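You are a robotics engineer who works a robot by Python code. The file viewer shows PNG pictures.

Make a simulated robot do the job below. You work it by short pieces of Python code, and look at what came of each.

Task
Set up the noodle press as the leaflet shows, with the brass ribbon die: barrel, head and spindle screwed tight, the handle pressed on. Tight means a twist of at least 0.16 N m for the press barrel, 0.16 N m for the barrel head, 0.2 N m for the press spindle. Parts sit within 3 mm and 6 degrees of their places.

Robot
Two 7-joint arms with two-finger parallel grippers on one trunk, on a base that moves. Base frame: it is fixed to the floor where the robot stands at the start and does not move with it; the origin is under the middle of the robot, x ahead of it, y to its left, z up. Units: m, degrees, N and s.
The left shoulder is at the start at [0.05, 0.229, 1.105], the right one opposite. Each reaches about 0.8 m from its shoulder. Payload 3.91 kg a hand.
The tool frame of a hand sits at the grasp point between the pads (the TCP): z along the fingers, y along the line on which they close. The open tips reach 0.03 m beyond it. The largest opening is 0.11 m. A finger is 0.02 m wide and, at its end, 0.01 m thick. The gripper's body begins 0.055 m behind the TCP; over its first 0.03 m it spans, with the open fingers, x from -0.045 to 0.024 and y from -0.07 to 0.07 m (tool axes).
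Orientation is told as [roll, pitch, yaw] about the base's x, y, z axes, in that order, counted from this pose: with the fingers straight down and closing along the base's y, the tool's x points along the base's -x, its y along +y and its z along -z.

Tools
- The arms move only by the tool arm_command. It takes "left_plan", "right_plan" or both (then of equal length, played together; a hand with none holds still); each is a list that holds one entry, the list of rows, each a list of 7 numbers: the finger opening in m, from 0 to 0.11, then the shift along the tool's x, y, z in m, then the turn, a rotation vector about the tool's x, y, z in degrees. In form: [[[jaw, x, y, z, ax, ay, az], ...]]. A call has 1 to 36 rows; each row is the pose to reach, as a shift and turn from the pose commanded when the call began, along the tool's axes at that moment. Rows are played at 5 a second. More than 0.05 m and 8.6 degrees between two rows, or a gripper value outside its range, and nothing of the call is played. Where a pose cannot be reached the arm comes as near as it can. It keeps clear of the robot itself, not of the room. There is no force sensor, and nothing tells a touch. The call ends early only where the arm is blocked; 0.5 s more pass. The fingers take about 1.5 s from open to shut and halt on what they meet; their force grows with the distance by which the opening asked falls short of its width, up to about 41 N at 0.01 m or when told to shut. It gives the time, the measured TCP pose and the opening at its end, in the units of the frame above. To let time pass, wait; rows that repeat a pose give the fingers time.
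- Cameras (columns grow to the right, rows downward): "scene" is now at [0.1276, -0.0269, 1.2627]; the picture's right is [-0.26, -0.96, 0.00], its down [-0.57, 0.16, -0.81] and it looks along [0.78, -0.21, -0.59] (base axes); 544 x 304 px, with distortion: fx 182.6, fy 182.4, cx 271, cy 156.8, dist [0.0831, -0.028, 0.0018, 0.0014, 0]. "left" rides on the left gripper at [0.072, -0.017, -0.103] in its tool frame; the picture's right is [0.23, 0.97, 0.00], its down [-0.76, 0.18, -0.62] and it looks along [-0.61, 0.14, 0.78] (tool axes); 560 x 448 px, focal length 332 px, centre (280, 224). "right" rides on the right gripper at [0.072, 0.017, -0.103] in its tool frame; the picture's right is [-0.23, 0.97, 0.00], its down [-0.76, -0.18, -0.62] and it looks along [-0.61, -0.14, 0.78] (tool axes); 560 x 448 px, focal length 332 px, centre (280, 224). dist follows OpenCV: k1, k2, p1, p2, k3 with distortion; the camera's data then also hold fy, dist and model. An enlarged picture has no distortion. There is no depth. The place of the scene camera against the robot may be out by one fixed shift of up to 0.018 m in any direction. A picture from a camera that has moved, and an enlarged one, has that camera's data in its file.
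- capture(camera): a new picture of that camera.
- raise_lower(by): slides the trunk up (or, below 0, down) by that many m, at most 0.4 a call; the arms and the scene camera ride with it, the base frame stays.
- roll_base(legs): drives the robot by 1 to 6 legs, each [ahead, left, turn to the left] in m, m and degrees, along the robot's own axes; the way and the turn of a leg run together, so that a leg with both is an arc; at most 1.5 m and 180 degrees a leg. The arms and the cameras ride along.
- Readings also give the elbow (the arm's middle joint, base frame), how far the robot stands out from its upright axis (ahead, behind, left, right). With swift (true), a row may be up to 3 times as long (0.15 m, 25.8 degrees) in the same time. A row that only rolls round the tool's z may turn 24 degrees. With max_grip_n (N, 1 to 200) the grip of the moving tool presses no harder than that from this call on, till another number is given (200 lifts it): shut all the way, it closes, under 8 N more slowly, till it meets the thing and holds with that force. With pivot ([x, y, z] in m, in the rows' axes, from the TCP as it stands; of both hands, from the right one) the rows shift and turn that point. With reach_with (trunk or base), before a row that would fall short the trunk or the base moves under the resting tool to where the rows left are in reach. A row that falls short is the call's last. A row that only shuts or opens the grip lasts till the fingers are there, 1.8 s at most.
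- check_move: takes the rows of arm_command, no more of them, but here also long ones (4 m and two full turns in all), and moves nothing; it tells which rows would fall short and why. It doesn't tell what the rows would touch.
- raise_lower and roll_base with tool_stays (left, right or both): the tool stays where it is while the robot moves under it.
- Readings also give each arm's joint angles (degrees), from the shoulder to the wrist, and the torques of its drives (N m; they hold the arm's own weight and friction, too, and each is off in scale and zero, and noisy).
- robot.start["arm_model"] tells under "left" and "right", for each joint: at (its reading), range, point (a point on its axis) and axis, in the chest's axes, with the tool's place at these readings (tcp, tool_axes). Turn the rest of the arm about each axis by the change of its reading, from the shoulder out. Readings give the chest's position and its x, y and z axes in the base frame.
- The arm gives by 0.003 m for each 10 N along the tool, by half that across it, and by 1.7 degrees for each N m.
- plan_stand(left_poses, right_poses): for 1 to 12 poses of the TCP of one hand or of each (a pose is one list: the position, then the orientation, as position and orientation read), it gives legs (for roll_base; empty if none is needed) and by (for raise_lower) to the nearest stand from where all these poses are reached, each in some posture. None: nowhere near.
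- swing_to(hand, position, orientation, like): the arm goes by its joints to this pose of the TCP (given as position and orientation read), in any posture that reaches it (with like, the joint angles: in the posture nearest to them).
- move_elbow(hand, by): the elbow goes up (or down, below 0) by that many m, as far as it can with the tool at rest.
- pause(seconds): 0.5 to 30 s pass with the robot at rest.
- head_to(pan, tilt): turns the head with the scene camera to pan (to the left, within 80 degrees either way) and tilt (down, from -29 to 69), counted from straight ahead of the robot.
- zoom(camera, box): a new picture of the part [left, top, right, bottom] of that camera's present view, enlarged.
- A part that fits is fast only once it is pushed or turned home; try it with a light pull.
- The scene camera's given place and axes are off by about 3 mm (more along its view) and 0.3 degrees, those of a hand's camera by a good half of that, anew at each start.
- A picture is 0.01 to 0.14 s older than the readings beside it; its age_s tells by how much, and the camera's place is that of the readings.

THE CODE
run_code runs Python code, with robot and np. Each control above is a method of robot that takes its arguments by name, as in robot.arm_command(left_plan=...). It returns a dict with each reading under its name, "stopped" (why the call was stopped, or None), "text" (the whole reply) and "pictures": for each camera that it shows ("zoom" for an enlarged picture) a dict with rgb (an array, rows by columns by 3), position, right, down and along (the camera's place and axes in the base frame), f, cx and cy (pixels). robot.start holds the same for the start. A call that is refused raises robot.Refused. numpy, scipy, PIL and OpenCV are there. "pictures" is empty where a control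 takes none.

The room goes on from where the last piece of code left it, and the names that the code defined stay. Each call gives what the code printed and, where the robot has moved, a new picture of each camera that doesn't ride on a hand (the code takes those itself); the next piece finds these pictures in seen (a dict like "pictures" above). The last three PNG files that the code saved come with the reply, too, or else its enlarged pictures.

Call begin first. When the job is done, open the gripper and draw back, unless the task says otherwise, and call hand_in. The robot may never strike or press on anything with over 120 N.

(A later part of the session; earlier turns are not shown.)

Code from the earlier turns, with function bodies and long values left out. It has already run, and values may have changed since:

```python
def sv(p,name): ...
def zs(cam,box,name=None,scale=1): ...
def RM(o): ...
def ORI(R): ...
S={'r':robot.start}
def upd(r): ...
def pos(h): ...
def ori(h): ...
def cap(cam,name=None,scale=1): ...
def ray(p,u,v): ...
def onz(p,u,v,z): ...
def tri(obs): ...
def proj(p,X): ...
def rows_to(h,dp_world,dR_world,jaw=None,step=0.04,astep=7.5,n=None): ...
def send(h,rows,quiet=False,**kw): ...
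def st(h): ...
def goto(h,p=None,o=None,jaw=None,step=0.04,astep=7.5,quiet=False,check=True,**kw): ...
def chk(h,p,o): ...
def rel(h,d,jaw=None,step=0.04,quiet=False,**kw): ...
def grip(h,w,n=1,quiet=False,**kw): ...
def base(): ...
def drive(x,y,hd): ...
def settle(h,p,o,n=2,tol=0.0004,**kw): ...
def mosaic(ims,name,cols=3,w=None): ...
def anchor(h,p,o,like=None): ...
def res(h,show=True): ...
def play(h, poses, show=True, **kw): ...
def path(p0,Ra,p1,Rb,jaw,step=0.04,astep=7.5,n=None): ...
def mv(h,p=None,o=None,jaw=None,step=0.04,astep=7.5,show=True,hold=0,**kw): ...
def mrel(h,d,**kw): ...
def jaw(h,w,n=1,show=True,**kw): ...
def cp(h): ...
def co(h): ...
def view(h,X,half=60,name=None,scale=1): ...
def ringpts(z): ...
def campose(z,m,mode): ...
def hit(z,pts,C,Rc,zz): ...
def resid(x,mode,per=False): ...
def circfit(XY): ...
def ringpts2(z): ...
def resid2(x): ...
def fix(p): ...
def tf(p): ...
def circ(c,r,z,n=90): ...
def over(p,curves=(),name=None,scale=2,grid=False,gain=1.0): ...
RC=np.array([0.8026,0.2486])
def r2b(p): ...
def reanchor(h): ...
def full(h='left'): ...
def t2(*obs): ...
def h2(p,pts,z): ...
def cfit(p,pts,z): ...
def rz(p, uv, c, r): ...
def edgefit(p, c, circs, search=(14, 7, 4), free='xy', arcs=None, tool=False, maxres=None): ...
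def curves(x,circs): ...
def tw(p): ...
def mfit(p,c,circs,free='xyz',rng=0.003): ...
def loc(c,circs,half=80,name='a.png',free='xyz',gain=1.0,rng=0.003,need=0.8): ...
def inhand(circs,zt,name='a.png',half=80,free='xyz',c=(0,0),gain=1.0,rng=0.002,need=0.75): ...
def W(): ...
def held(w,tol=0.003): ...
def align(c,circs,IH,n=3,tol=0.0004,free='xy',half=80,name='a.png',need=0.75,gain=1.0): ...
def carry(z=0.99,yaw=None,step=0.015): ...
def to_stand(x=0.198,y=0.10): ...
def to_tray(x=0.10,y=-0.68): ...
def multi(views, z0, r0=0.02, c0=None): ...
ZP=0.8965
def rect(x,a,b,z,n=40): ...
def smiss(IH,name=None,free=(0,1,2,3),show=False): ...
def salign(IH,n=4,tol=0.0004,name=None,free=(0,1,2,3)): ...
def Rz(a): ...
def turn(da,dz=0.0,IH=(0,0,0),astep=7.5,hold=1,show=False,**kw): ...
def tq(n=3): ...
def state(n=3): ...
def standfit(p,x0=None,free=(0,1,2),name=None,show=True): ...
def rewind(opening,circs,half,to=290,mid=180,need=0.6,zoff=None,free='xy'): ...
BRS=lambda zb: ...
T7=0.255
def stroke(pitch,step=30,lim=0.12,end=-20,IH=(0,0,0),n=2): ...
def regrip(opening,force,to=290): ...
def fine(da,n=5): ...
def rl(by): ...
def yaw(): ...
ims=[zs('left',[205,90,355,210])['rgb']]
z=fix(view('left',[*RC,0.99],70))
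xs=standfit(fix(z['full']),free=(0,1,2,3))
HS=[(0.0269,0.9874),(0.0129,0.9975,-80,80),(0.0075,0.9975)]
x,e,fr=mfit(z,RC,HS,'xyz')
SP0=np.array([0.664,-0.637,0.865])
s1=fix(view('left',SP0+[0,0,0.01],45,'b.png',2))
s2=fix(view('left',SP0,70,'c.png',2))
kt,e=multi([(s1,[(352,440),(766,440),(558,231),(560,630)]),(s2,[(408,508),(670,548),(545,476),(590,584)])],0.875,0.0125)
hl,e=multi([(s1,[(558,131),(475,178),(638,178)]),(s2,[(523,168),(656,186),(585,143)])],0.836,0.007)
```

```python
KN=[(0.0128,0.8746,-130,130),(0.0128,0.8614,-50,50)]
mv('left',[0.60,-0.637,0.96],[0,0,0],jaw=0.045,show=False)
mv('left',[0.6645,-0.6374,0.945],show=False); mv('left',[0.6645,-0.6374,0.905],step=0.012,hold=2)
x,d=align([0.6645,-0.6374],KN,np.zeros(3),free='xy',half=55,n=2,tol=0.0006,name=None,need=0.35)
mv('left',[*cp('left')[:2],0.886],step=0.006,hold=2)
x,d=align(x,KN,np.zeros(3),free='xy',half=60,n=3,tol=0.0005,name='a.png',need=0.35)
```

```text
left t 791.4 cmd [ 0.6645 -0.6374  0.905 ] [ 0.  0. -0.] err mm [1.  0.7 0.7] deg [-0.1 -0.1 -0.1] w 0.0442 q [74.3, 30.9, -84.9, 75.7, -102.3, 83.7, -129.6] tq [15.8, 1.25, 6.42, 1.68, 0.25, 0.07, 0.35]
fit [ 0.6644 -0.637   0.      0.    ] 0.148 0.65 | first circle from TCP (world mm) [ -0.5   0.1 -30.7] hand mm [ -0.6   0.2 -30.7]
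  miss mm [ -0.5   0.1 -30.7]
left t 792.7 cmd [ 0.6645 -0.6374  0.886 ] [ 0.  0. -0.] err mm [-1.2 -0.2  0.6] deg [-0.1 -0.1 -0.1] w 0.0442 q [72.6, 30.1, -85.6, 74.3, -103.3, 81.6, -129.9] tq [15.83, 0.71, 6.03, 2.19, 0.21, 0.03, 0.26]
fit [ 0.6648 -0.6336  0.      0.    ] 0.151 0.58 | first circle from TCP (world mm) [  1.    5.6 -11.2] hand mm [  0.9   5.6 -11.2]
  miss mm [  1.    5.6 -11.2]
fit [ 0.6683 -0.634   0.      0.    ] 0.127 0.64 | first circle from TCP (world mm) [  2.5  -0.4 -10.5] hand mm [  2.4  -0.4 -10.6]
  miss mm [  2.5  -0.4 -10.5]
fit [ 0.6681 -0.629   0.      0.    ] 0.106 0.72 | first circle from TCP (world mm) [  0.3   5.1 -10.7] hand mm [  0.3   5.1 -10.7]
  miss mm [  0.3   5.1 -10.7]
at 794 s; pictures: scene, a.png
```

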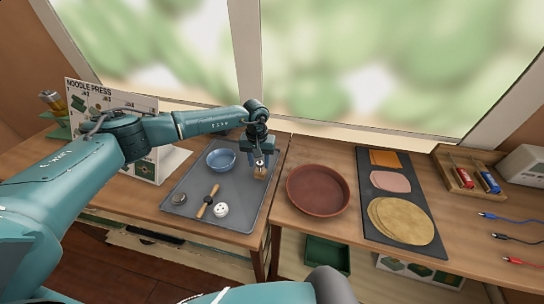

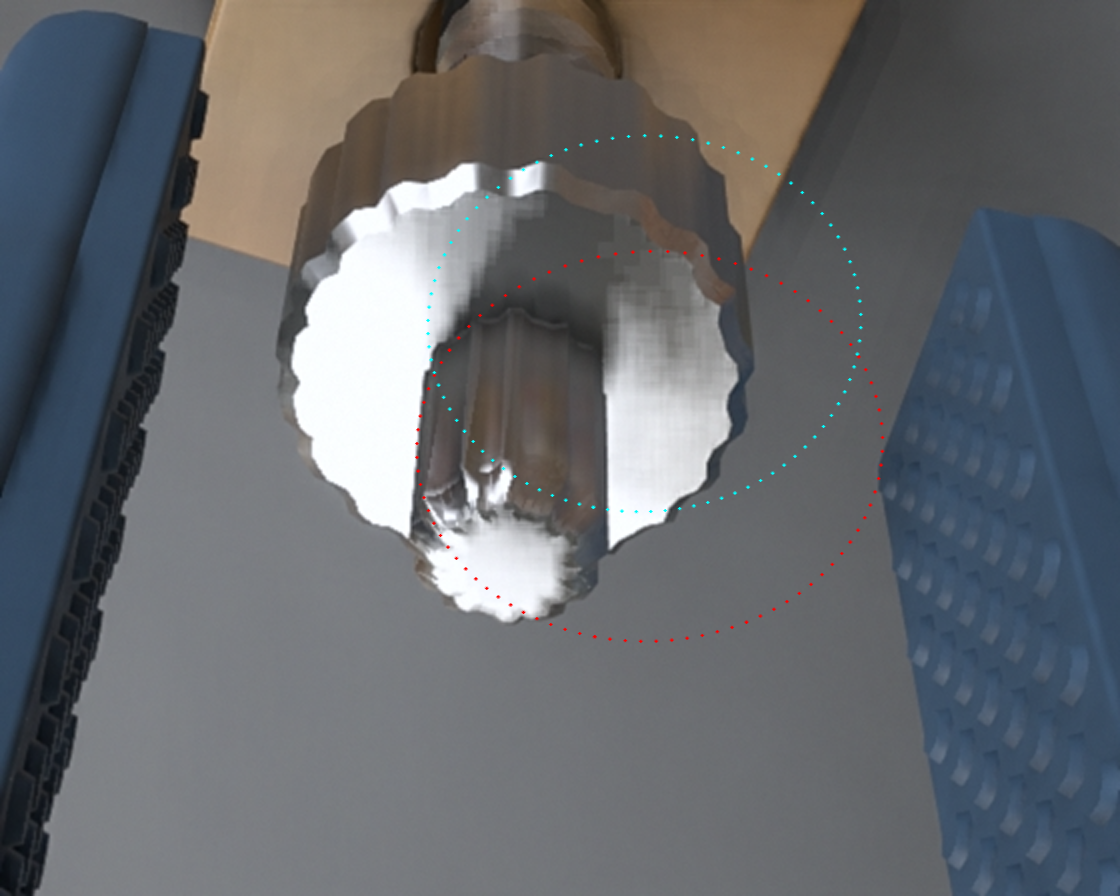

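```python
z=S['z']; q,e=cfit(z,[(279,360),(752,360),(515,168),(325,487),(700,495),(360,212),(680,225)],0.8746); print(q,e,z['toolP'])
d=q[:2]-z['toolP'][:2]; print(d)
mrel('left',[d[0],d[1],0],step=0.003,hold=2)
z=fix(view('left',[q[0],q[1],0.87],60)); tp=z['toolP']
over(z,[circ(tp,0.013,0.8746),circ(tp,0.013,0.8614),circ(tp,0.005,0.890)],'a.png'); print(tp)
```

```text
[ 0.665  -0.6373  0.0127] 0.06 [ 0.6678 -0.6341  0.8853]
[-0.0028 -0.0032]
left t 794.8 cmd [ 0.6652 -0.6355  0.886 ] [ 0.  0. -0.] err mm [-1.  -1.5 -0.5] deg [-0.1 -0.1 -0.1] w 0.0442 q [72.6, 30.2, -85.6, 74.1, -103.3, 81.6, -130.3] tq [15.46, 1.19, 6.49, 1.58, 0.23, 0.04, 0.26]
[ 0.6652 -0.6377  0.8872]
at 795 s; pictures: scene, a.png
```

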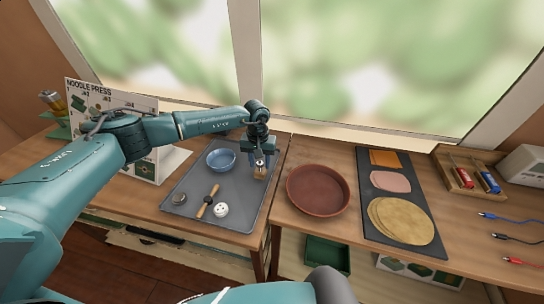

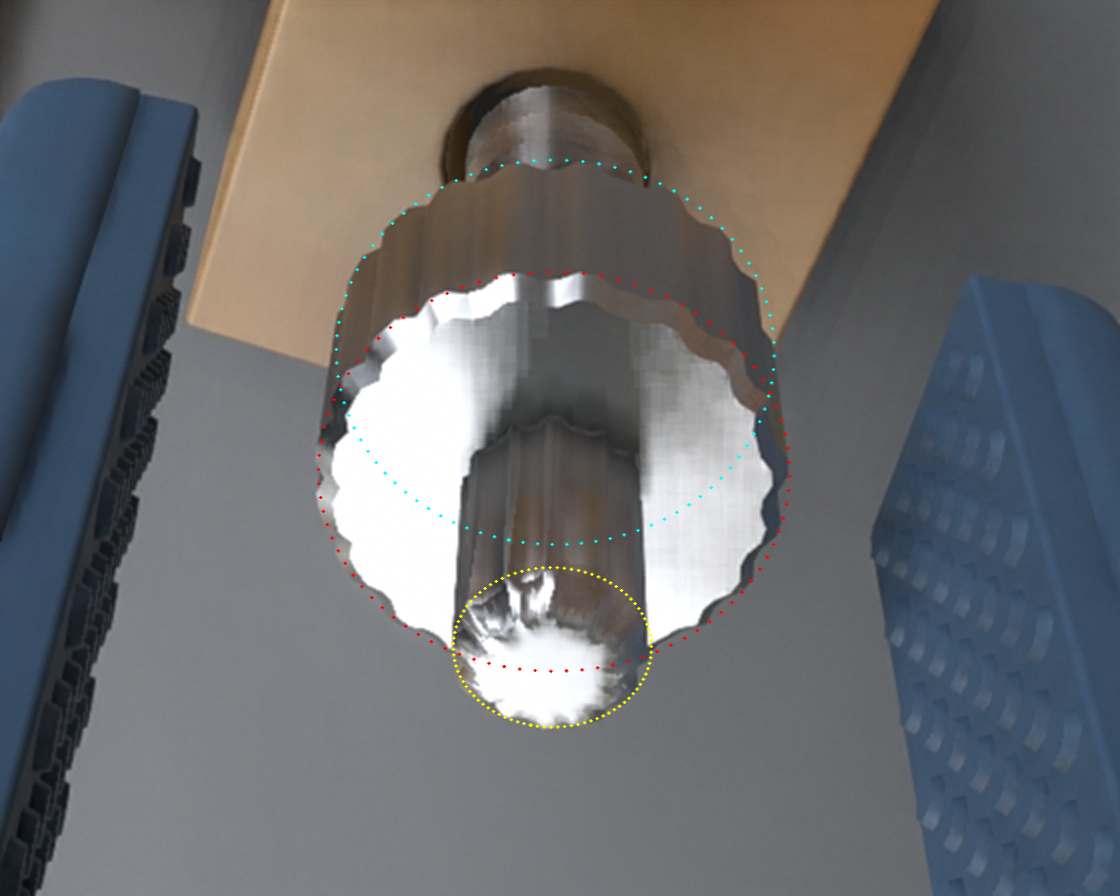

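```python
mrel('left',[0,0,-0.004],step=0.002,hold=1,show=False)
jaw('left',0.0,n=2,max_grip_n=35); w0=W()
mrel('left',[0,0,0.02],step=0.003,hold=1)
mrel('left',[0,0,0.03],step=0.004,hold=2); held(w0)
def hview(zt,half,c=(0,0)):
    p=tw(cap('left')); u,v=proj(p,[c[0],c[1],zt]); hw=half*1.25
    return tw(zs('left',[round(u-hw),round(max(0,v-half)),round(u+hw),round(max(0,v-half)+2*half)]))
z=hview(-0.028,75); O=(0,0)
over(z,[circ(O,0.013,-0.0086),circ(O,0.013,-0.0218),circ(O,0.005,0.0068),circ(O,0.006,-0.07)],'a.png')
p=cap('scene'); u,v=proj(p,cp('left')-[0,0,0.05]); zs('scene',[round(u-28),round(v-28),round(u+28),round(v+28)],'b.png',2);
```

```text
left t 796.8 cmd [ 0.6652 -0.6355  0.882 ] [ 0.  0. -0.] err mm [-0.4  0.5  0.1] deg [-0.2 -0.1 -0.1] w 0.025 q [72.3, 30.3, -85.7, 74.0, -103.4, 81.1, -130.3] tq [15.7, 0.42, 6.06, 1.33, 0.22, 0.1, 0.22]
left t 798.7 cmd [ 0.6652 -0.6355  0.902 ] [ 0.  0. -0.] err mm [-2.3 -0.   0.6] deg [-0.2 -0.1 -0.1] w 0.025 q [74.0, 31.1, -85.0, 76.0, -102.5, 83.3, -129.5] tq [17.04, 0.87, 7.29, 1.62, 0.32, 0.13, 0.2]
left t 800.8 cmd [ 0.6652 -0.6355  0.932 ] [ 0.  0. -0.] err mm [-0.4  0.2 -0.5] deg [-0.2 -0.1 -0.1] w 0.025 q [76.7, 31.9, -83.9, 77.4, -100.8, 86.4, -129.2] tq [16.26, 0.6, 6.95, 1.38, 0.24, 0.05, 0.23]
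at 801 s; pictures: scene, a.png, b.png
```

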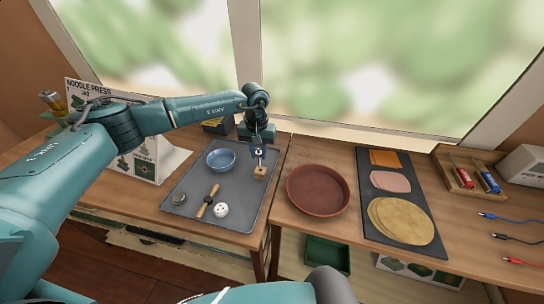

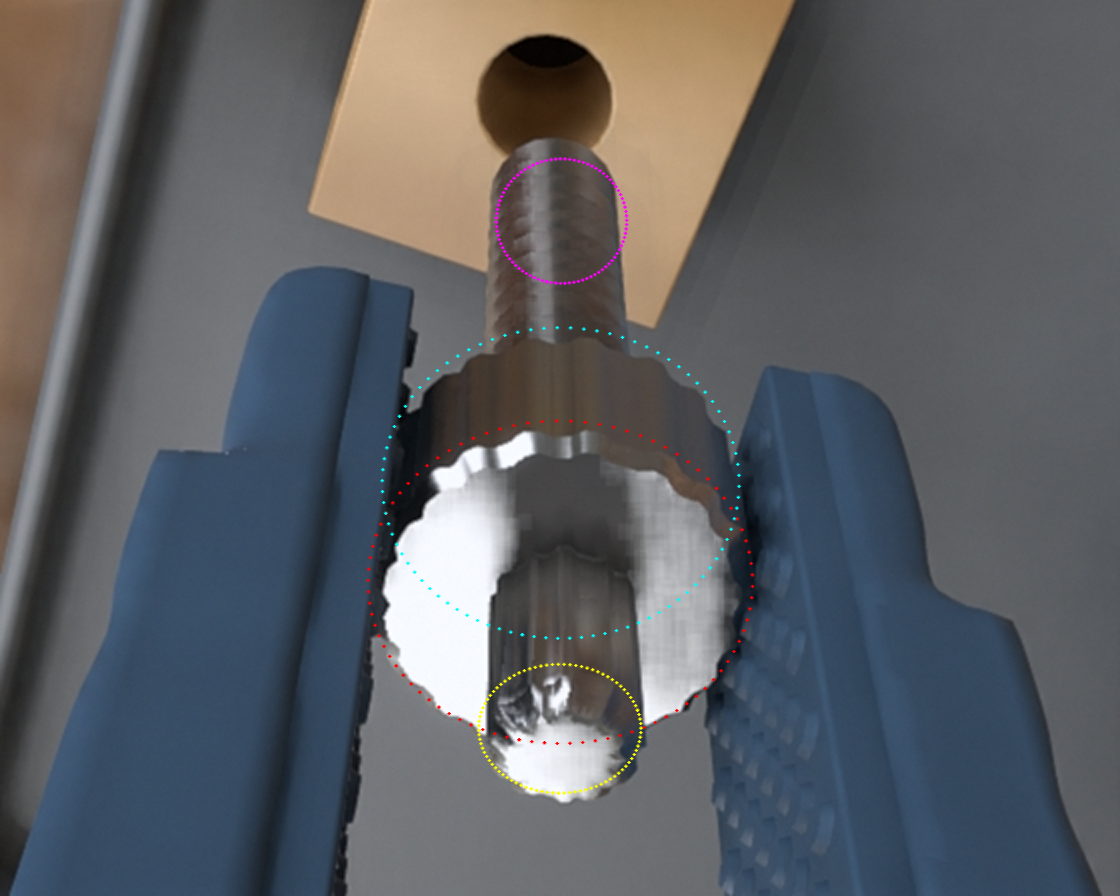

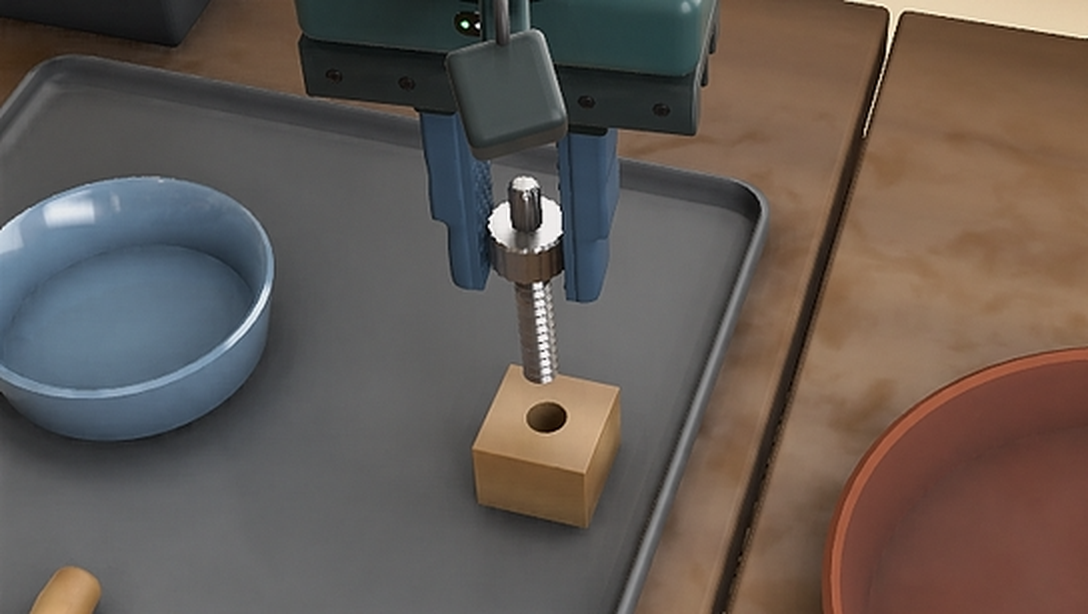

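```python
tipc,_=cfit(z,[(553,139),(497,175),(612,175),(520,148),(588,148)],-0.0765); print('tip',tipc, h2(z,[(553,139)],-0.0765))
print('knob',cfit(z,[(560,431),(745,590),(470,727),(655,722),(432,474),(690,468)],-0.0086))
print('stub',cfit(z,[(487,735),(646,740),(565,801)],0.0068))
carry(0.99); held(w0); to_stand(); held(w0)
mv('left',[0.68,0.25,1.10],[0,0,0],step=0.015,astep=5,show=False); held(w0)
mv('left',[*RC,1.095],step=0.015,hold=2); held(w0)
z=hview(-0.05,75); over(z,[circ(O,0.013,-0.0086),circ(O,0.013,-0.0218),circ(O,0.005,0.0068),circ(O,0.006,-0.0765)],'a.png')
p=cap('scene'); u,v=proj(p,cp('left')-[0,0,0.06]); sz=zs('scene',[round(u-25),round(v-25),round(u+25),round(v+25)],'b.png',2)
```

```text
tip [ 0.0007 -0.0005  0.0059] [[-0.005  -0.002  -0.0765]]
knob (array([0.0004, 0.    , 0.0127]), np.float64(0.18))
stub (array([0.0006, 0.0006, 0.0049]), np.float64(0.0))
base [ 0.1775  0.1046 -5.9   ] None t 812.5 out [0.434, 0.295, 0.528, 0.581]
base [ 0.2007  0.0948 -5.8   ] None t 813.6 out [0.434, 0.295, 0.527, 0.581]
left t 814.1 cmd [0.6064 0.2575 0.9891] [ 0.   0.  -0.4] err mm [-0.5  0.3 -0.4] deg [-0.1 -0.1 -0. ] w 0.025 q [78.4, 53.1, -81.8, 120.0, -96.6, 92.3, -108.2] tq [11.21, 0.81, 6.43, 0.99, 0.2, 0.1, 0.3]
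chest [0.1995, 0.1002, 1.2061]
left t 819.6 cmd [0.8026 0.2486 1.095 ] [ 0.  0. -0.] err mm [ 0.3 -0.3  0.2] deg [-0.2 -0.   0.1] w 0.025 q [93.5, 28.6, -80.6, 63.2, -92.1, 101.2, -139.3] tq [16.78, 0.23, 6.13, 1.27, 0.12, -0.03, 0.27]
at 820 s; pictures: scene, a.png, b.png
```

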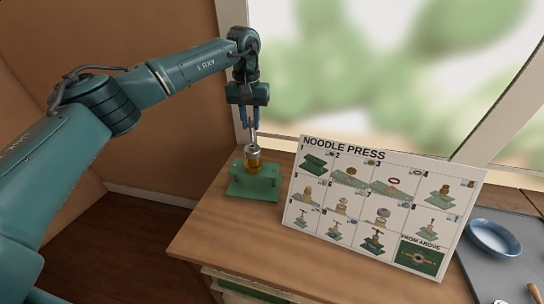

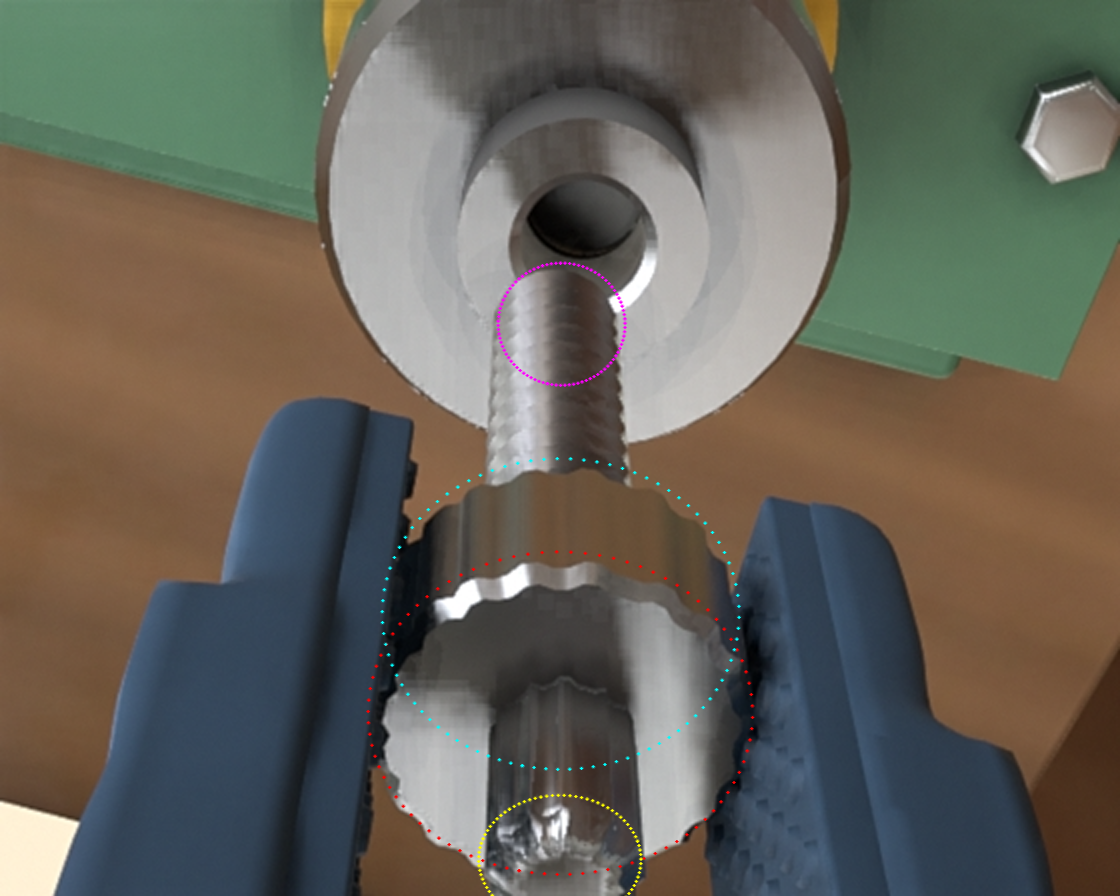

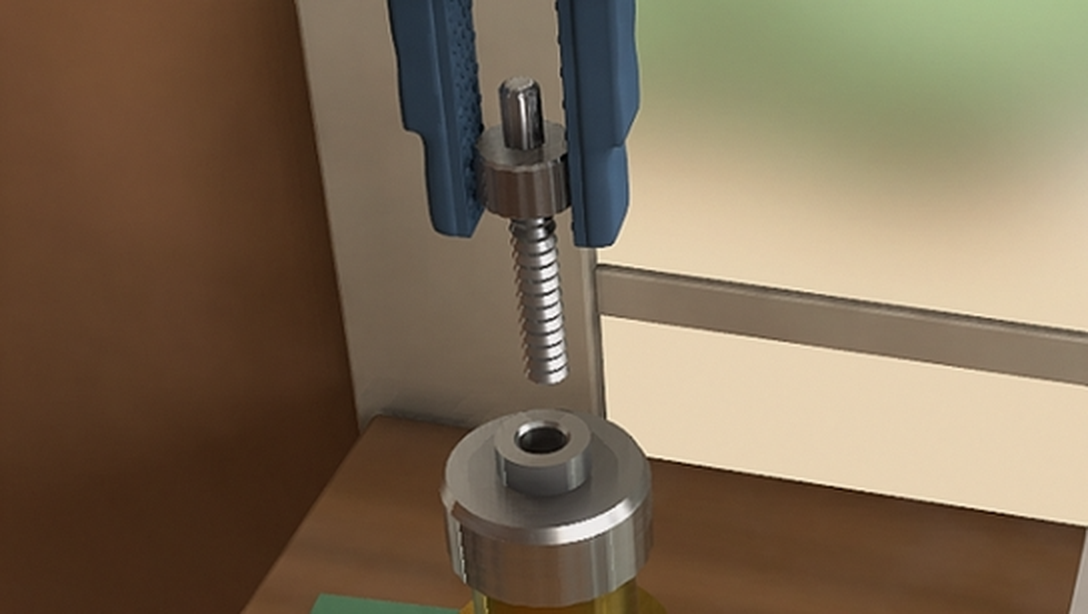

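```python
def yaw(): return S['r']['left_joint angles'][6]+139.5
IH=np.array([0.0006,-0.0005,-0.0777])
mrel('left',[0,0.002,0],show=False)
turn(288,IH=IH); held(w0)
HSN=[(0.0269,0.9875,-110,110),(0.0129,0.9976,-100,100),(0.0075,0.9976,-60,60)]
x,d=align(RC,HSN,IH,free='xyz',half=75,n=2,tol=0.0005,name='a.png',need=0.65)
mrel('left',[0,0,d[2]+0.003],step=0.005,hold=1)
x,d=align(x,HSN[:2],IH,free='xyz',half=75,n=4,tol=0.0004,name='b.png',need=0.65)
p=cap('scene'); u,v=proj(p,cp('left')-[0,0,0.06]); sz=zs('scene',[round(u-25),round(v-25),round(u+25),round(v+25)],'c.png',2)
```

```text
fit [0.8018 0.2482 0.0009 0.    ] 0.056 0.95 | first circle from TCP (world mm) [  -0.2   -1.  -106.1] hand mm [   0.8   -0.4 -106.1]
  miss mm [  0.1  -0.2 -28.4]
left t 830.5 cmd [0.8035 0.2508 1.0696] [  0.   0. -72.] err mm [ 0.  -1.6  3.4] deg [-0.   0.1 -0.3] w 0.025 q [89.2, 29.0, -77.5, 64.3, -95.9, 100.6, 148.3] tq [13.71, 0.73, 5.03, -0.26, -0.1, -0.03, 0.23]
fit [0.8028 0.2498 0.0011 0.    ] 0.05 0.94 | first circle from TCP (world mm) [  0.1  -0.1 -85. ] hand mm [  0.1   0.1 -85. ]
  miss mm [ 0.4  0.7 -7.3]
fit [0.8028 0.2499 0.001  0.    ] 0.058 0.96 | first circle from TCP (world mm) [ -0.   -0.1 -85. ] hand mm [  0.1   0.1 -85. ]
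  miss mm [ 0.4  0.7 -7.3]
fit [0.8028 0.2499 0.0011 0.    ] 0.05 0.95 | first circle from TCP (world mm) [  0.   -0.1 -85. ] hand mm [  0.1   0.1 -85. ]
  miss mm [ 0.4  0.7 -7.3]
fit [0.8028 0.2499 0.0011 0.    ] 0.039 0.98 | first circle from TCP (world mm) [  0.1  -0.2 -85. ] hand mm [  0.    0.1 -85. ]
  miss mm [ 0.4  0.7 -7.3]
at 832 s; pictures: scene, a.png, b.png, c.png
```

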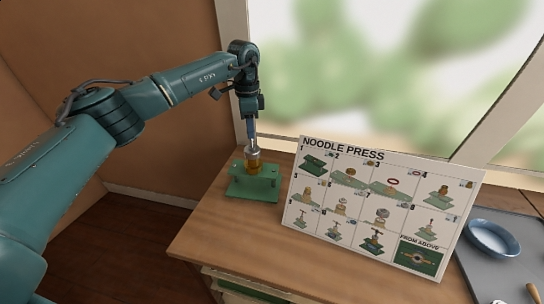

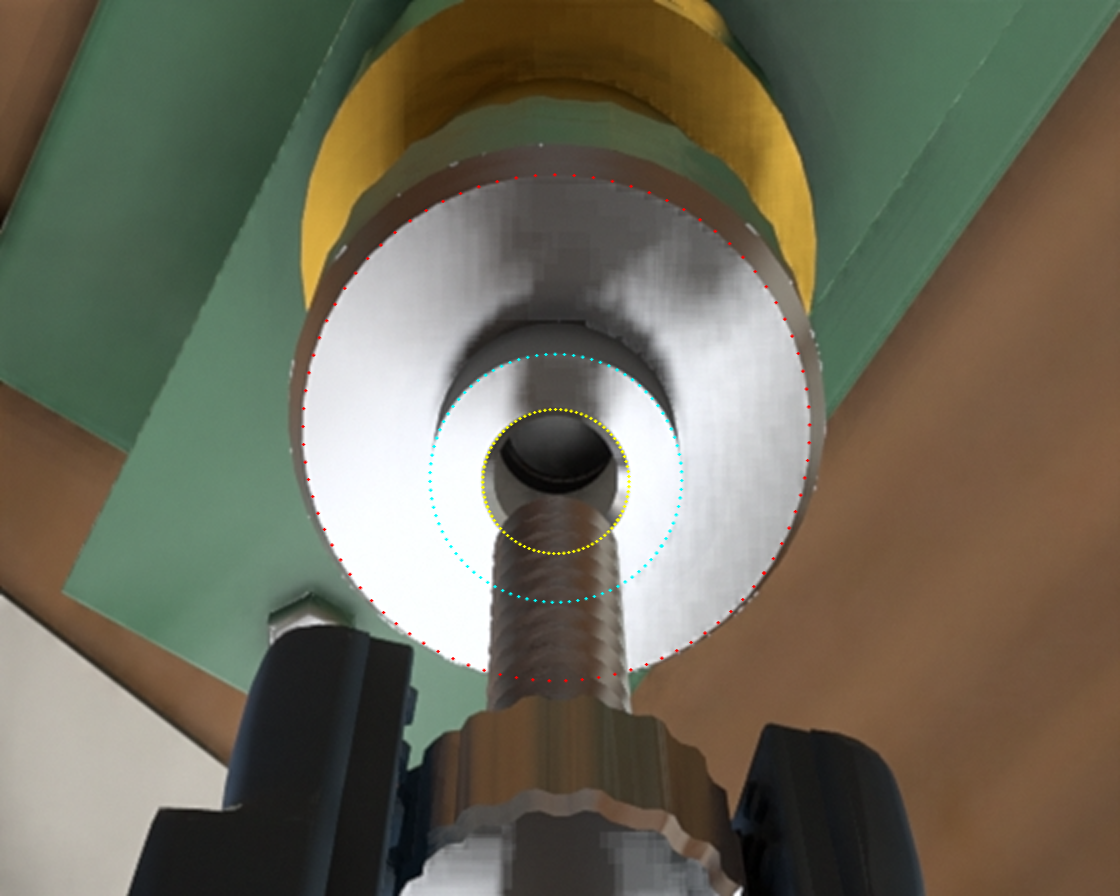

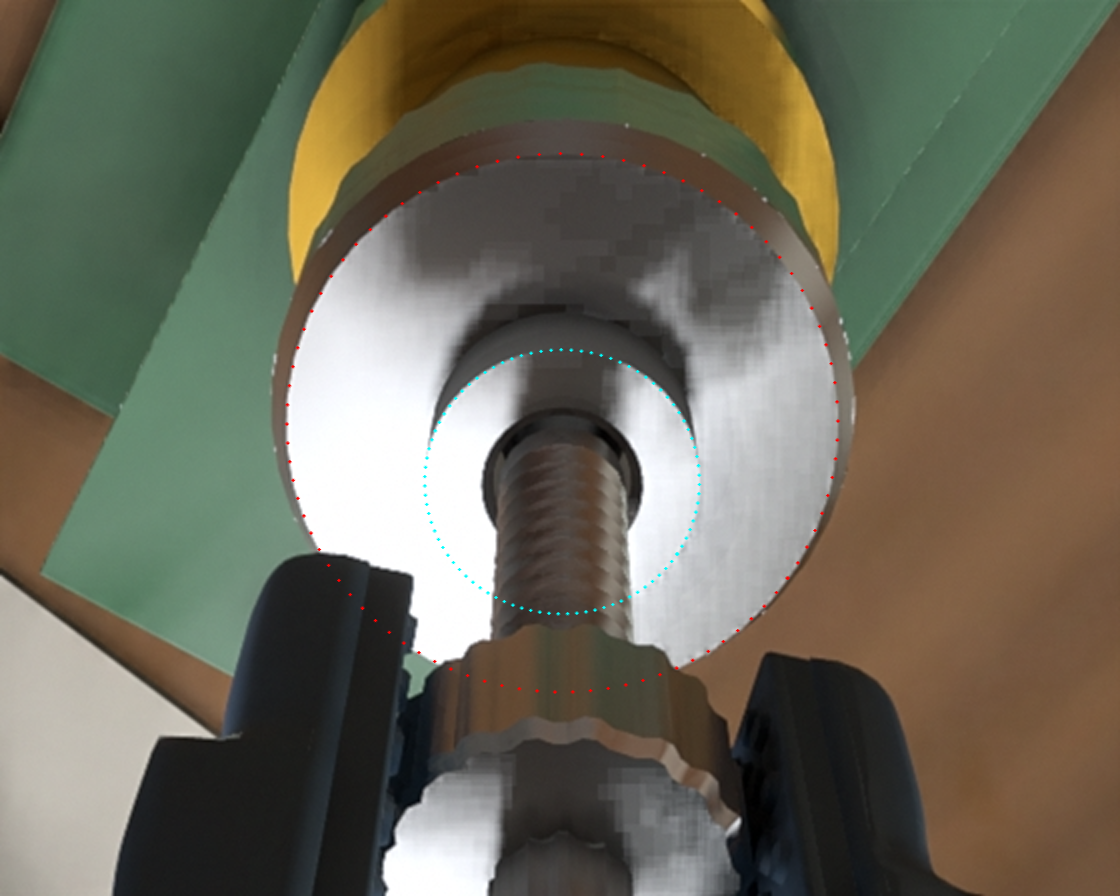

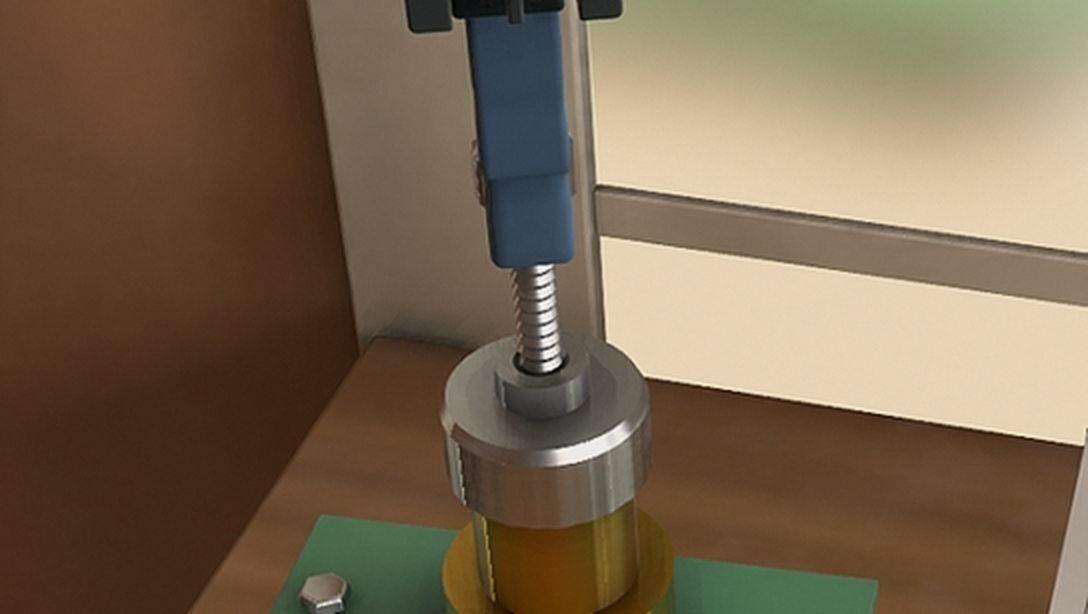

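```python
mv('left',[0.8031,0.2498,1.0713],hold=1); state()
jaw('left',0.0,n=2,max_grip_n=20,show=False)
IH=np.array([0.0001,0.0001,-0.0777])
r=stroke(0.004,IH=IH); print(r)
x,d=align(RC,HSN[:2],IH,free='xyz',half=75,n=1,name='b.png',need=0.5)
if r=='end':
    mrel('left',[0,0,0.004],step=0.002,hold=1,show=False); state(); x,d=align(RC,HSN[:2],IH,free='xyz',half=75,n=1,name=None,need=0.5)
    mrel('left',[0,0,-0.003],step=0.002,hold=1,show=False)
p=cap('scene'); u,v=proj(p,cp('left')-[0,0,0.06]); sz=zs('scene',[round(u-25),round(v-25),round(u+25),round(v+25)],'c.png',2)
```

```text
left t 832.5 cmd [0.8031 0.2498 1.0713] [  0.   0. -72.] err mm [ 0.5 -0.6  1.7] deg [-0.   0.1 -0.3] w 0.025 q [89.2, 28.9, -77.5, 64.3, -95.8, 100.7, 148.4] tq [15.59, 0.91, 5.42, 0.7, -0.31, -0.21, 0.35]
yaw 288.0 q7 148.4 err [ 0.4 -0.6  1.7] [-0.06  0.19 -0.1 ] tq [15.71  0.7   5.5   0.83 -0.17 -0.3   0.31] w 0.025
yaw 258 z 1.0727 err [ 0.5 -0.8  1.7] yawerr 0.0 t1 16.3 t5 -0.14 t6 -0.26 T7 -0.02 w 0.0251
yaw 228 z 1.0731 err [-0.7  1.1  2.5] yawerr -0.1 t1 15.5 t5 0.17 t6 0.04 T7 -0.05 w 0.0251
yaw 198 z 1.0728 err [-0.7  1.2  2.5] yawerr -0.2 t1 15.6 t5 -0.26 t6 -0.12 T7 -0.01 w 0.0251
yaw 168 z 1.0722 err [-0.8  0.6  2.2] yawerr -0.1 t1 16.1 t5 -0.12 t6 -0.38 T7 0.00 w 0.0251
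yaw 138 z 1.0718 err [-1.   0.6  2.2] yawerr 0.1 t1 15.8 t5 -0.17 t6 -0.41 T7 -0.03 w 0.0251
yaw 108 z 1.0709 err [-0.8 -1.2  1.6] yawerr -0.2 t1 16.9 t5 -0.13 t6 -0.45 T7 -0.05 w 0.0251
yaw 78 z 1.0706 err [-0.9 -1.1  1.6] yawerr -0.0 t1 15.5 t5 0.12 t6 -0.20 T7 -0.04 w 0.0251
yaw 49 z 1.0717 err [-0.2 -0.5  3.1] yawerr 0.3 t1 15.6 t5 0.39 t6 -0.35 T7 -0.03 w 0.0251
yaw 18 z 1.0714 err [-0.2 -0.3  3.1] yawerr 0.1 t1 15.7 t5 -0.22 t6 -0.13 T7 -0.05 w 0.0251
yaw -12 z 1.0704 err [-0.9 -0.5  2.4] yawerr -0.2 t1 16.0 t5 -0.21 t6 -0.03 T7 -0.04 w 0.0251
yaw -20 z 1.0703 err [-0.9 -0.5  2.4] yawerr -0.0 t1 16.2 t5 -0.23 t6 -0.03 T7 -0.05 w 0.0251
end
fit [0.8025 0.2486 0.0022 0.    ] 0.045 0.88 | first circle from TCP (world mm) [  0.1  -0.2 -81.5] hand mm [ -0.    0.1 -81.5]
  miss mm [-0.1  0.  -3.8]
yaw 339.9 q7 -159.3 err [-0.8 -0.6 -1.6] [-0.06  0.13  0.  ] tq [19.79  1.    7.5   0.12 -0.27 -0.22  0.26] w 0.0251
fit [0.8025 0.2485 0.0022 0.    ] 0.047 0.91 | first circle from TCP (world mm) [  0.1  -0.1 -81.5] hand mm [  0.1   0.1 -81.5]
  miss mm [-0.  -0.  -3.8]
at 854 s; pictures: scene, b.png, c.png
```

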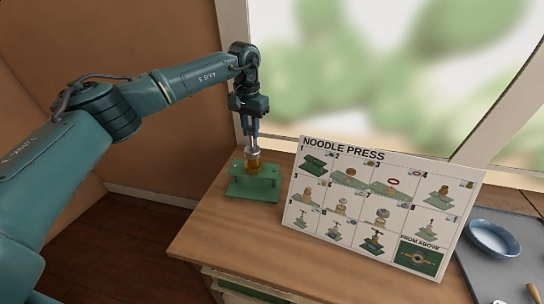

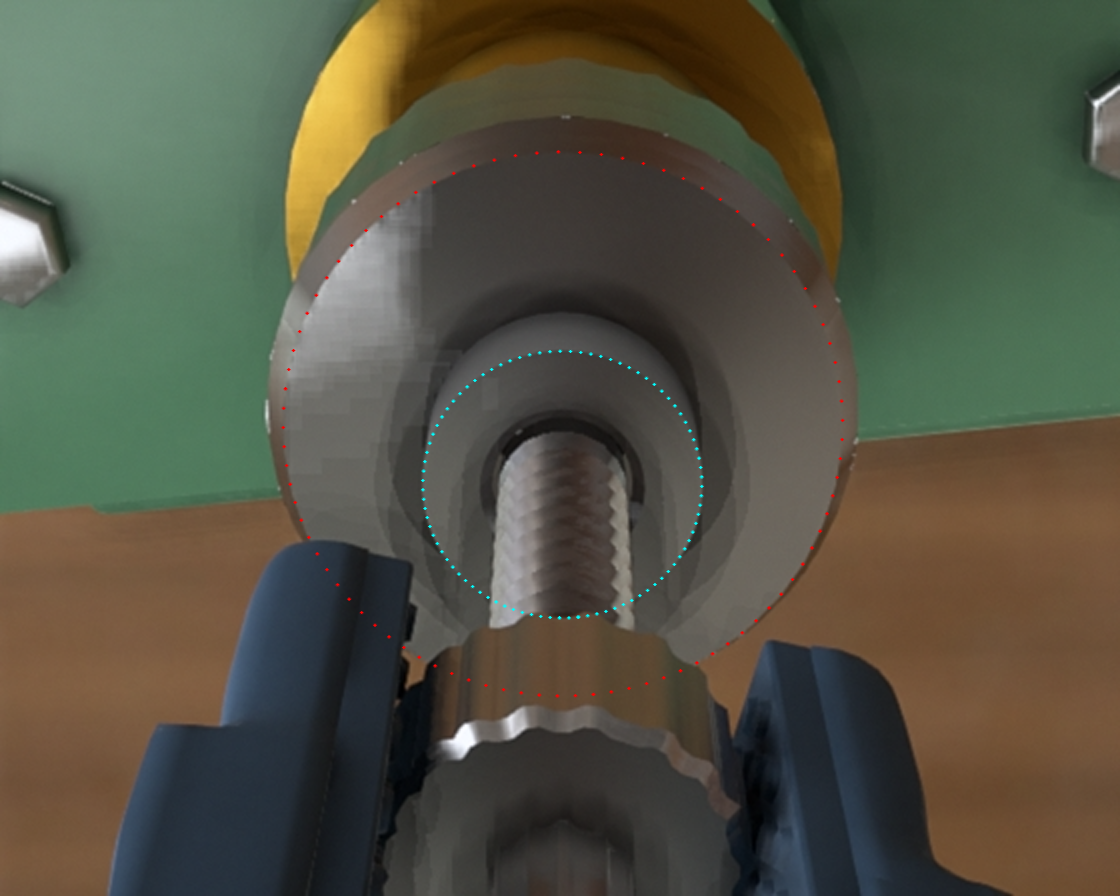

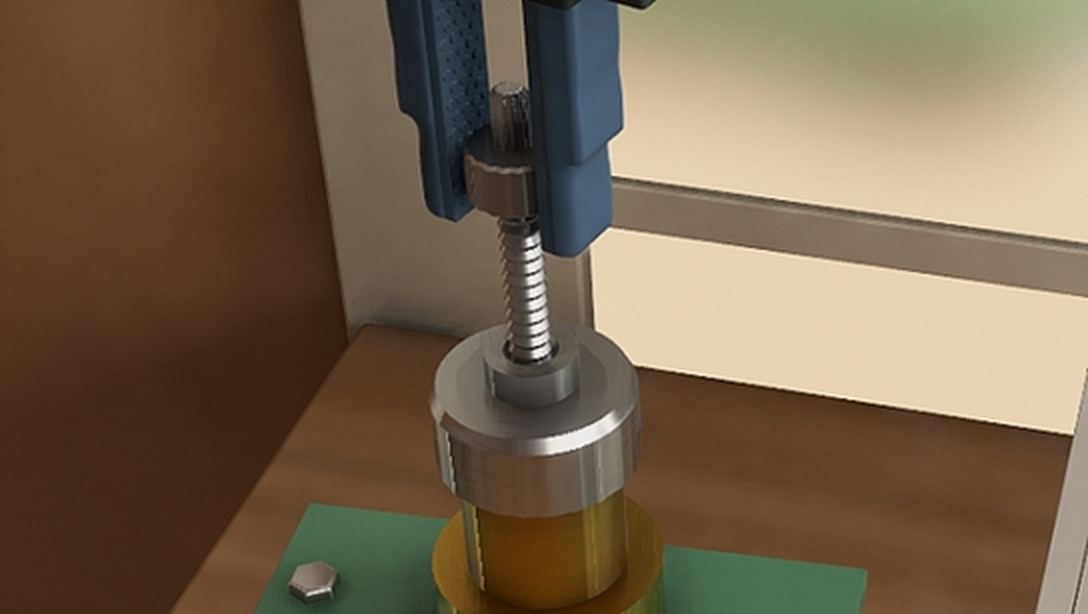

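```python
mrel('left',[-0.0004,-0.0003,0.0008],hold=1,show=False)
for k in range(5):
    regrip(0.042,20); r=stroke(0.004); print(r)
    x,d=align(RC,HSN[:2],np.zeros(3),free='xyz',half=75,n=1,name='b.png',need=0.4)
    if r!='end': break
p=cap('scene'); u,v=proj(p,cp('left')-[0,0,0.05]); sz=zs('scene',[round(u-25),round(v-25),round(u+25),round(v+25)],'c.png',2)
```

```text
yaw 260 z 1.0700 err [-0.5  0.2  0.7] yawerr -0.1 t1 15.6 t5 0.38 t6 0.17 T7 -0.06 w 0.0251
yaw 230 z 1.0697 err [-0.3  0.1  0.7] yawerr -0.4 t1 15.7 t5 0.33 t6 0.22 T7 -0.01 w 0.0251
yaw 200 z 1.0693 err [-0.9  0.4  0.6] yawerr -0.3 t1 16.5 t5 0.68 t6 0.49 T7 -0.03 w 0.0251
yaw 170 z 1.0689 err [-0.7  0.2  0.6] yawerr -0.0 t1 16.7 t5 0.25 t6 0.01 T7 0.02 w 0.0251
yaw 140 z 1.0684 err [-0.5  0.8  0.4] yawerr -0.1 t1 16.1 t5 -0.15 t6 -0.21 T7 0.01 w 0.0251
yaw 110 z 1.0681 err [-0.8  0.6  0.4] yawerr 0.0 t1 15.8 t5 0.32 t6 0.11 T7 -0.06 w 0.0251
yaw 80 z 1.0687 err [-0.9 -0.1  1.4] yawerr -0.2 t1 15.8 t5 0.29 t6 0.09 T7 0.01 w 0.0251
yaw 50 z 1.0684 err [-1.   0.   1.4] yawerr -0.0 t1 17.0 t5 0.27 t6 0.01 T7 -0.01 w 0.0251
yaw 21 z 1.0680 err [-0.5  0.   1.3] yawerr -0.0 t1 17.2 t5 0.26 t6 0.08 T7 -0.04 w 0.0251
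yaw -9 z 1.0676 err [-0.5  0.2  1.3] yawerr 0.1 t1 16.9 t5 0.30 t6 0.11 T7 0.03 w 0.0251
yaw -20 z 1.0675 err [-0.5  0.3  1.3] yawerr 0.2 t1 16.8 t5 0.24 t6 0.03 T7 0.01 w 0.0251
end
fit [0.8017 0.2495 0.0015 0.    ] 0.045 0.93 | first circle from TCP (world mm) [  0.5  -0.1 -78.8] hand mm [  0.2   0.1 -78.8]
  miss mm [  0.5  -0.1 -78.8]
yaw 259 z 1.0654 err [ 0.1  0.7 -0.5] yawerr -0.1 t1 17.6 t5 0.61 t6 -0.20 T7 -0.02 w 0.025
yaw 229 z 1.0651 err [ 0.6  0.5 -0.5] yawerr -0.2 t1 17.2 t5 0.63 t6 -0.28 T7 0.01 w 0.025
yaw 200 z 1.0658 err [1.5 1.  0.6] yawerr -0.1 t1 19.1 t5 0.28 t6 0.64 T7 0.03 w 0.025
yaw 170 z 1.0658 err [ 1.5 -0.3  0.9] yawerr -0.0 t1 18.1 t5 0.50 t6 0.48 T7 -0.04 w 0.025
yaw 140 z 1.0654 err [ 1.2 -0.7  0.8] yawerr 0.2 t1 18.8 t5 0.36 t6 0.79 T7 -0.09 w 0.025
yaw 110 z 1.0650 err [ 1.  -1.3  0.8] yawerr -0.0 t1 18.7 t5 -0.08 t6 0.37 T7 -0.04 w 0.025
yaw 80 z 1.0647 err [ 0.5 -1.4  0.8] yawerr -0.3 t1 19.9 t5 -0.24 t6 0.32 T7 -0.06 w 0.025
yaw 50 z 1.0639 err [-1.4 -0.4  0.3] yawerr 0.1 t1 20.1 t5 -0.57 t6 -0.06 T7 -0.03 w 0.025
yaw 20 z 1.0636 err [-1.7 -0.1  0.4] yawerr 0.1 t1 19.6 t5 -0.35 t6 -0.31 T7 -0.08 w 0.025
yaw -10 z 1.0633 err [-0.9  0.4  0.4] yawerr -0.1 t1 20.1 t5 -0.33 t6 -0.20 T7 -0.04 w 0.025
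yaw -20 z 1.0632 err [-0.7  0.5  0.4] yawerr -0.2 t1 20.4 t5 -0.22 t6 -0.52 T7 -0.03 w 0.025
end
fit [0.8018 0.2487 0.0007 0.    ] 0.042 0.96 | first circle from TCP (world mm) [  0.9  -0.2 -74.5] hand mm [  1.3   0.1 -74.5]
  miss mm [  0.9  -0.2 -74.5]
yaw 260 z 1.0628 err [0.3 0.2 0.4] yawerr 0.0 t1 20.1 t5 0.01 t6 0.06 T7 0.04 w 0.0252
yaw 230 z 1.0631 err [-0.2  0.3  1. ] yawerr -0.2 t1 19.5 t5 0.09 t6 -0.50 T7 -0.03 w 0.0252
yaw 200 z 1.0628 err [-0.5  0.6  1. ] yawerr -0.1 t1 18.7 t5 0.10 t6 -0.11 T7 -0.04 w 0.0252
yaw 170 z 1.0621 err [-0.6 -1.2  0.7] yawerr -0.3 t1 21.0 t5 0.33 t6 -0.39 T7 -0.04 w 0.0252
yaw 140 z 1.0618 err [-0.5 -0.9  0.7] yawerr -0.0 t1 20.7 t5 0.04 t6 -0.36 T7 -0.02 w 0.0252
yaw 110 z 1.0615 err [-0.3  1.3  0.7] yawerr -0.0 t1 20.6 t5 -0.01 t6 -0.21 T7 -0.01 w 0.0252
yaw 80 z 1.0612 err [-0.1  1.2  0.8] yawerr -0.1 t1 19.6 t5 0.23 t6 -0.59 T7 -0.01 w 0.0252
yaw 50 z 1.0608 err [0.  0.6 0.7] yawerr 0.1 t1 20.7 t5 0.44 t6 -0.79 T7 -0.06 w 0.0252
yaw 20 z 1.0604 err [0.  0.4 0.6] yawerr -0.0 t1 19.8 t5 0.76 t6 -0.12 T7 -0.02 w 0.0252
yaw -10 z 1.0598 err [0.4 0.1 0.4] yawerr -0.0 t1 20.3 t5 -0.04 t6 -0.14 T7 0.03 w 0.0252
yaw -20 z 1.0597 err [0.4 0.  0.4] yawerr -0.1 t1 19.1 t5 0.03 t6 -0.10 T7 0.00 w 0.0252
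end
fit [0.8006 0.2486 0.0016 0.    ] 0.03 0.9 | first circle from TCP (world mm) [ -0.5   0.2 -71.4] hand mm [ -0.4   0.1 -71.4]
  miss mm [ -0.5   0.2 -71.4]
yaw 260 z 1.0617 err [-0.2 -0.7  2.7] yawerr -0.0 t1 17.3 t5 -0.07 t6 0.48 T7 -0.02 w 0.0252
yaw 230 z 1.0595 err [ 0.4 -0.4  0.8] yawerr -0.4 t1 17.4 t5 -0.25 t6 -0.27 T7 -0.05 w 0.0252
yaw 200 z 1.0592 err [ 0.2 -0.2  0.9] yawerr -0.2 t1 17.2 t5 0.18 t6 0.03 T7 0.00 w 0.0252
yaw 170 z 1.0595 err [-1.4  0.   1.5] yawerr -0.2 t1 17.3 t5 0.24 t6 -0.01 T7 0.03 w 0.0252
yaw 140 z 1.0592 err [-1.2  0.1  1.5] yawerr 0.2 t1 17.2 t5 0.53 t6 -0.30 T7 0.00 w 0.0252
yaw 110 z 1.0585 err [-0.2  1.4  1.2] yawerr -0.1 t1 17.1 t5 0.66 t6 -0.36 T7 -0.06 w 0.0252
yaw 80 z 1.0583 err [-0.1  1.4  1.3] yawerr -0.0 t1 16.9 t5 0.95 t6 0.01 T7 -0.06 w 0.0252
yaw 50 z 1.0582 err [0.3 1.3 1.5] yawerr 0.4 t1 17.4 t5 0.56 t6 -0.33 T7 -0.20 w 0.0252
   again T7 -0.16
torque
fit [0.803  0.2484 0.0011 0.    ] 0.034 0.94 | first circle from TCP (world mm) [ -0.3  -0.1 -70.1] hand mm [ -0.6   0.1 -70.1]
  miss mm [ -0.3  -0.1 -70.1]
at 946 s; pictures: scene, b.png, c.png
```

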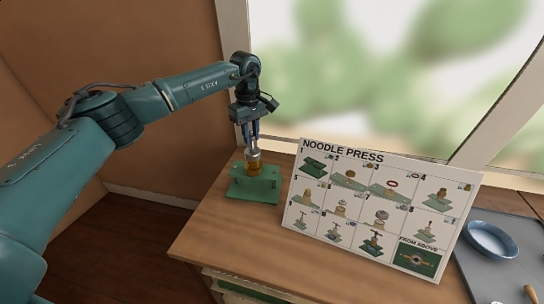

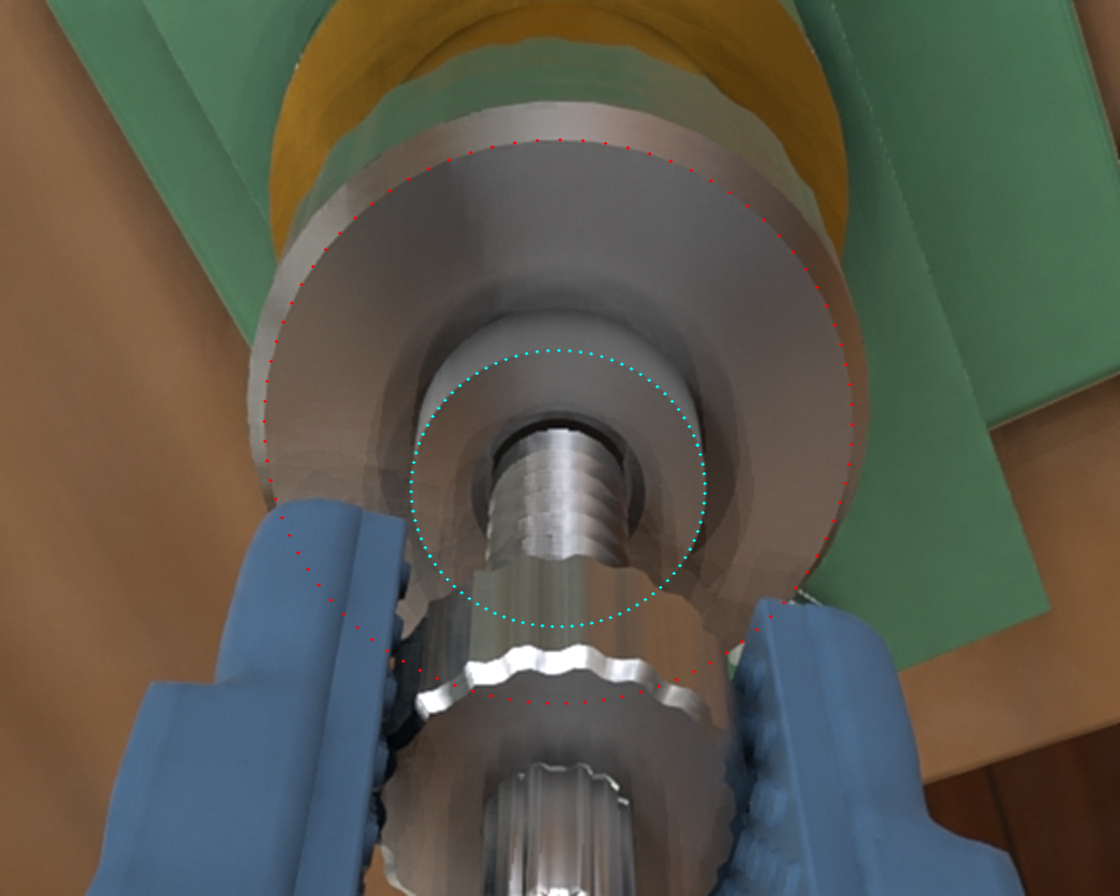

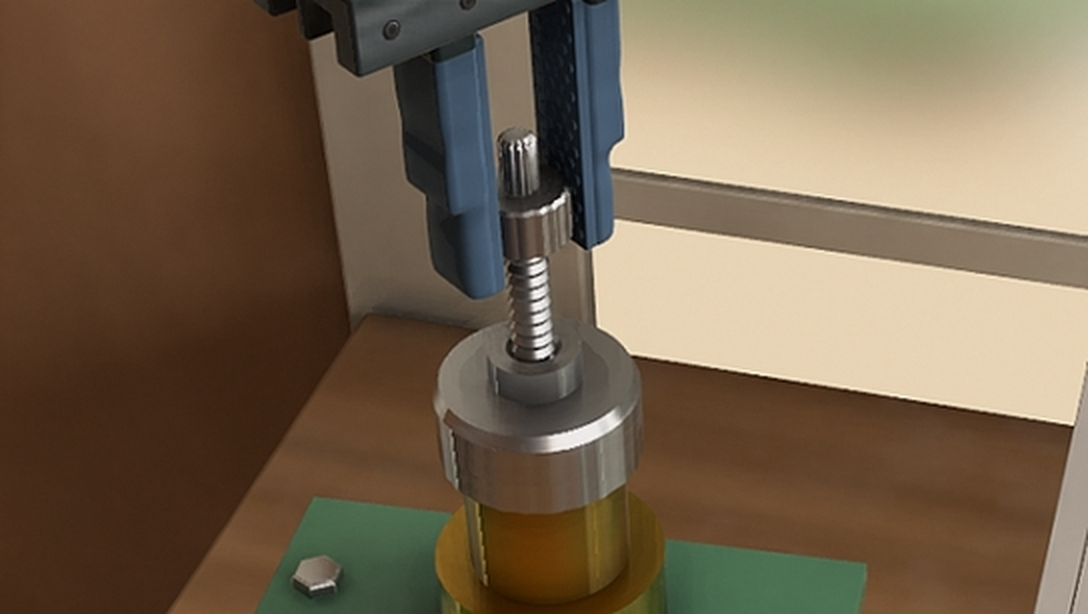

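```python
jaw('left',0.0,n=2,max_grip_n=41,show=False); print('T7',tq(4)[6]-T7)
ims=[zs('left',[230,120,330,200])['rgb']]
for i in range(8):
    t=fine(1.2,4); ims.append(zs('left',[230,120,330,200])['rgb'])
    if t<-0.40: break
mosaic(ims,'a.png',3,1400)
```

```text
T7 -0.16
yaw 49.4 cmd 48.4 yawerr 0.4 t1 15.8 t5 0.95 t6 -0.18 T7 -0.17 w 0.0246
yaw 48.2 cmd 47.2 yawerr 0.4 t1 15.8 t5 1.04 t6 -0.12 T7 -0.18 w 0.0246
yaw 46.8 cmd 46.0 yawerr 0.3 t1 16.9 t5 0.42 t6 -0.01 T7 -0.17 w 0.0246
yaw 45.9 cmd 44.8 yawerr 0.4 t1 16.4 t5 0.71 t6 0.43 T7 -0.19 w 0.0246
yaw 44.5 cmd 43.6 yawerr 0.4 t1 16.9 t5 0.30 t6 0.09 T7 -0.17 w 0.0246
yaw 43.4 cmd 42.4 yawerr 0.3 t1 15.4 t5 0.67 t6 0.39 T7 -0.17 w 0.0246
yaw 42.2 cmd 41.2 yawerr 0.3 t1 15.5 t5 0.70 t6 0.43 T7 -0.21 w 0.0246
yaw 41.4 cmd 40.0 yawerr 0.7 t1 16.1 t5 0.72 t6 0.50 T7 -0.38 w 0.0246
at 964 s; pictures: scene, a.png
```

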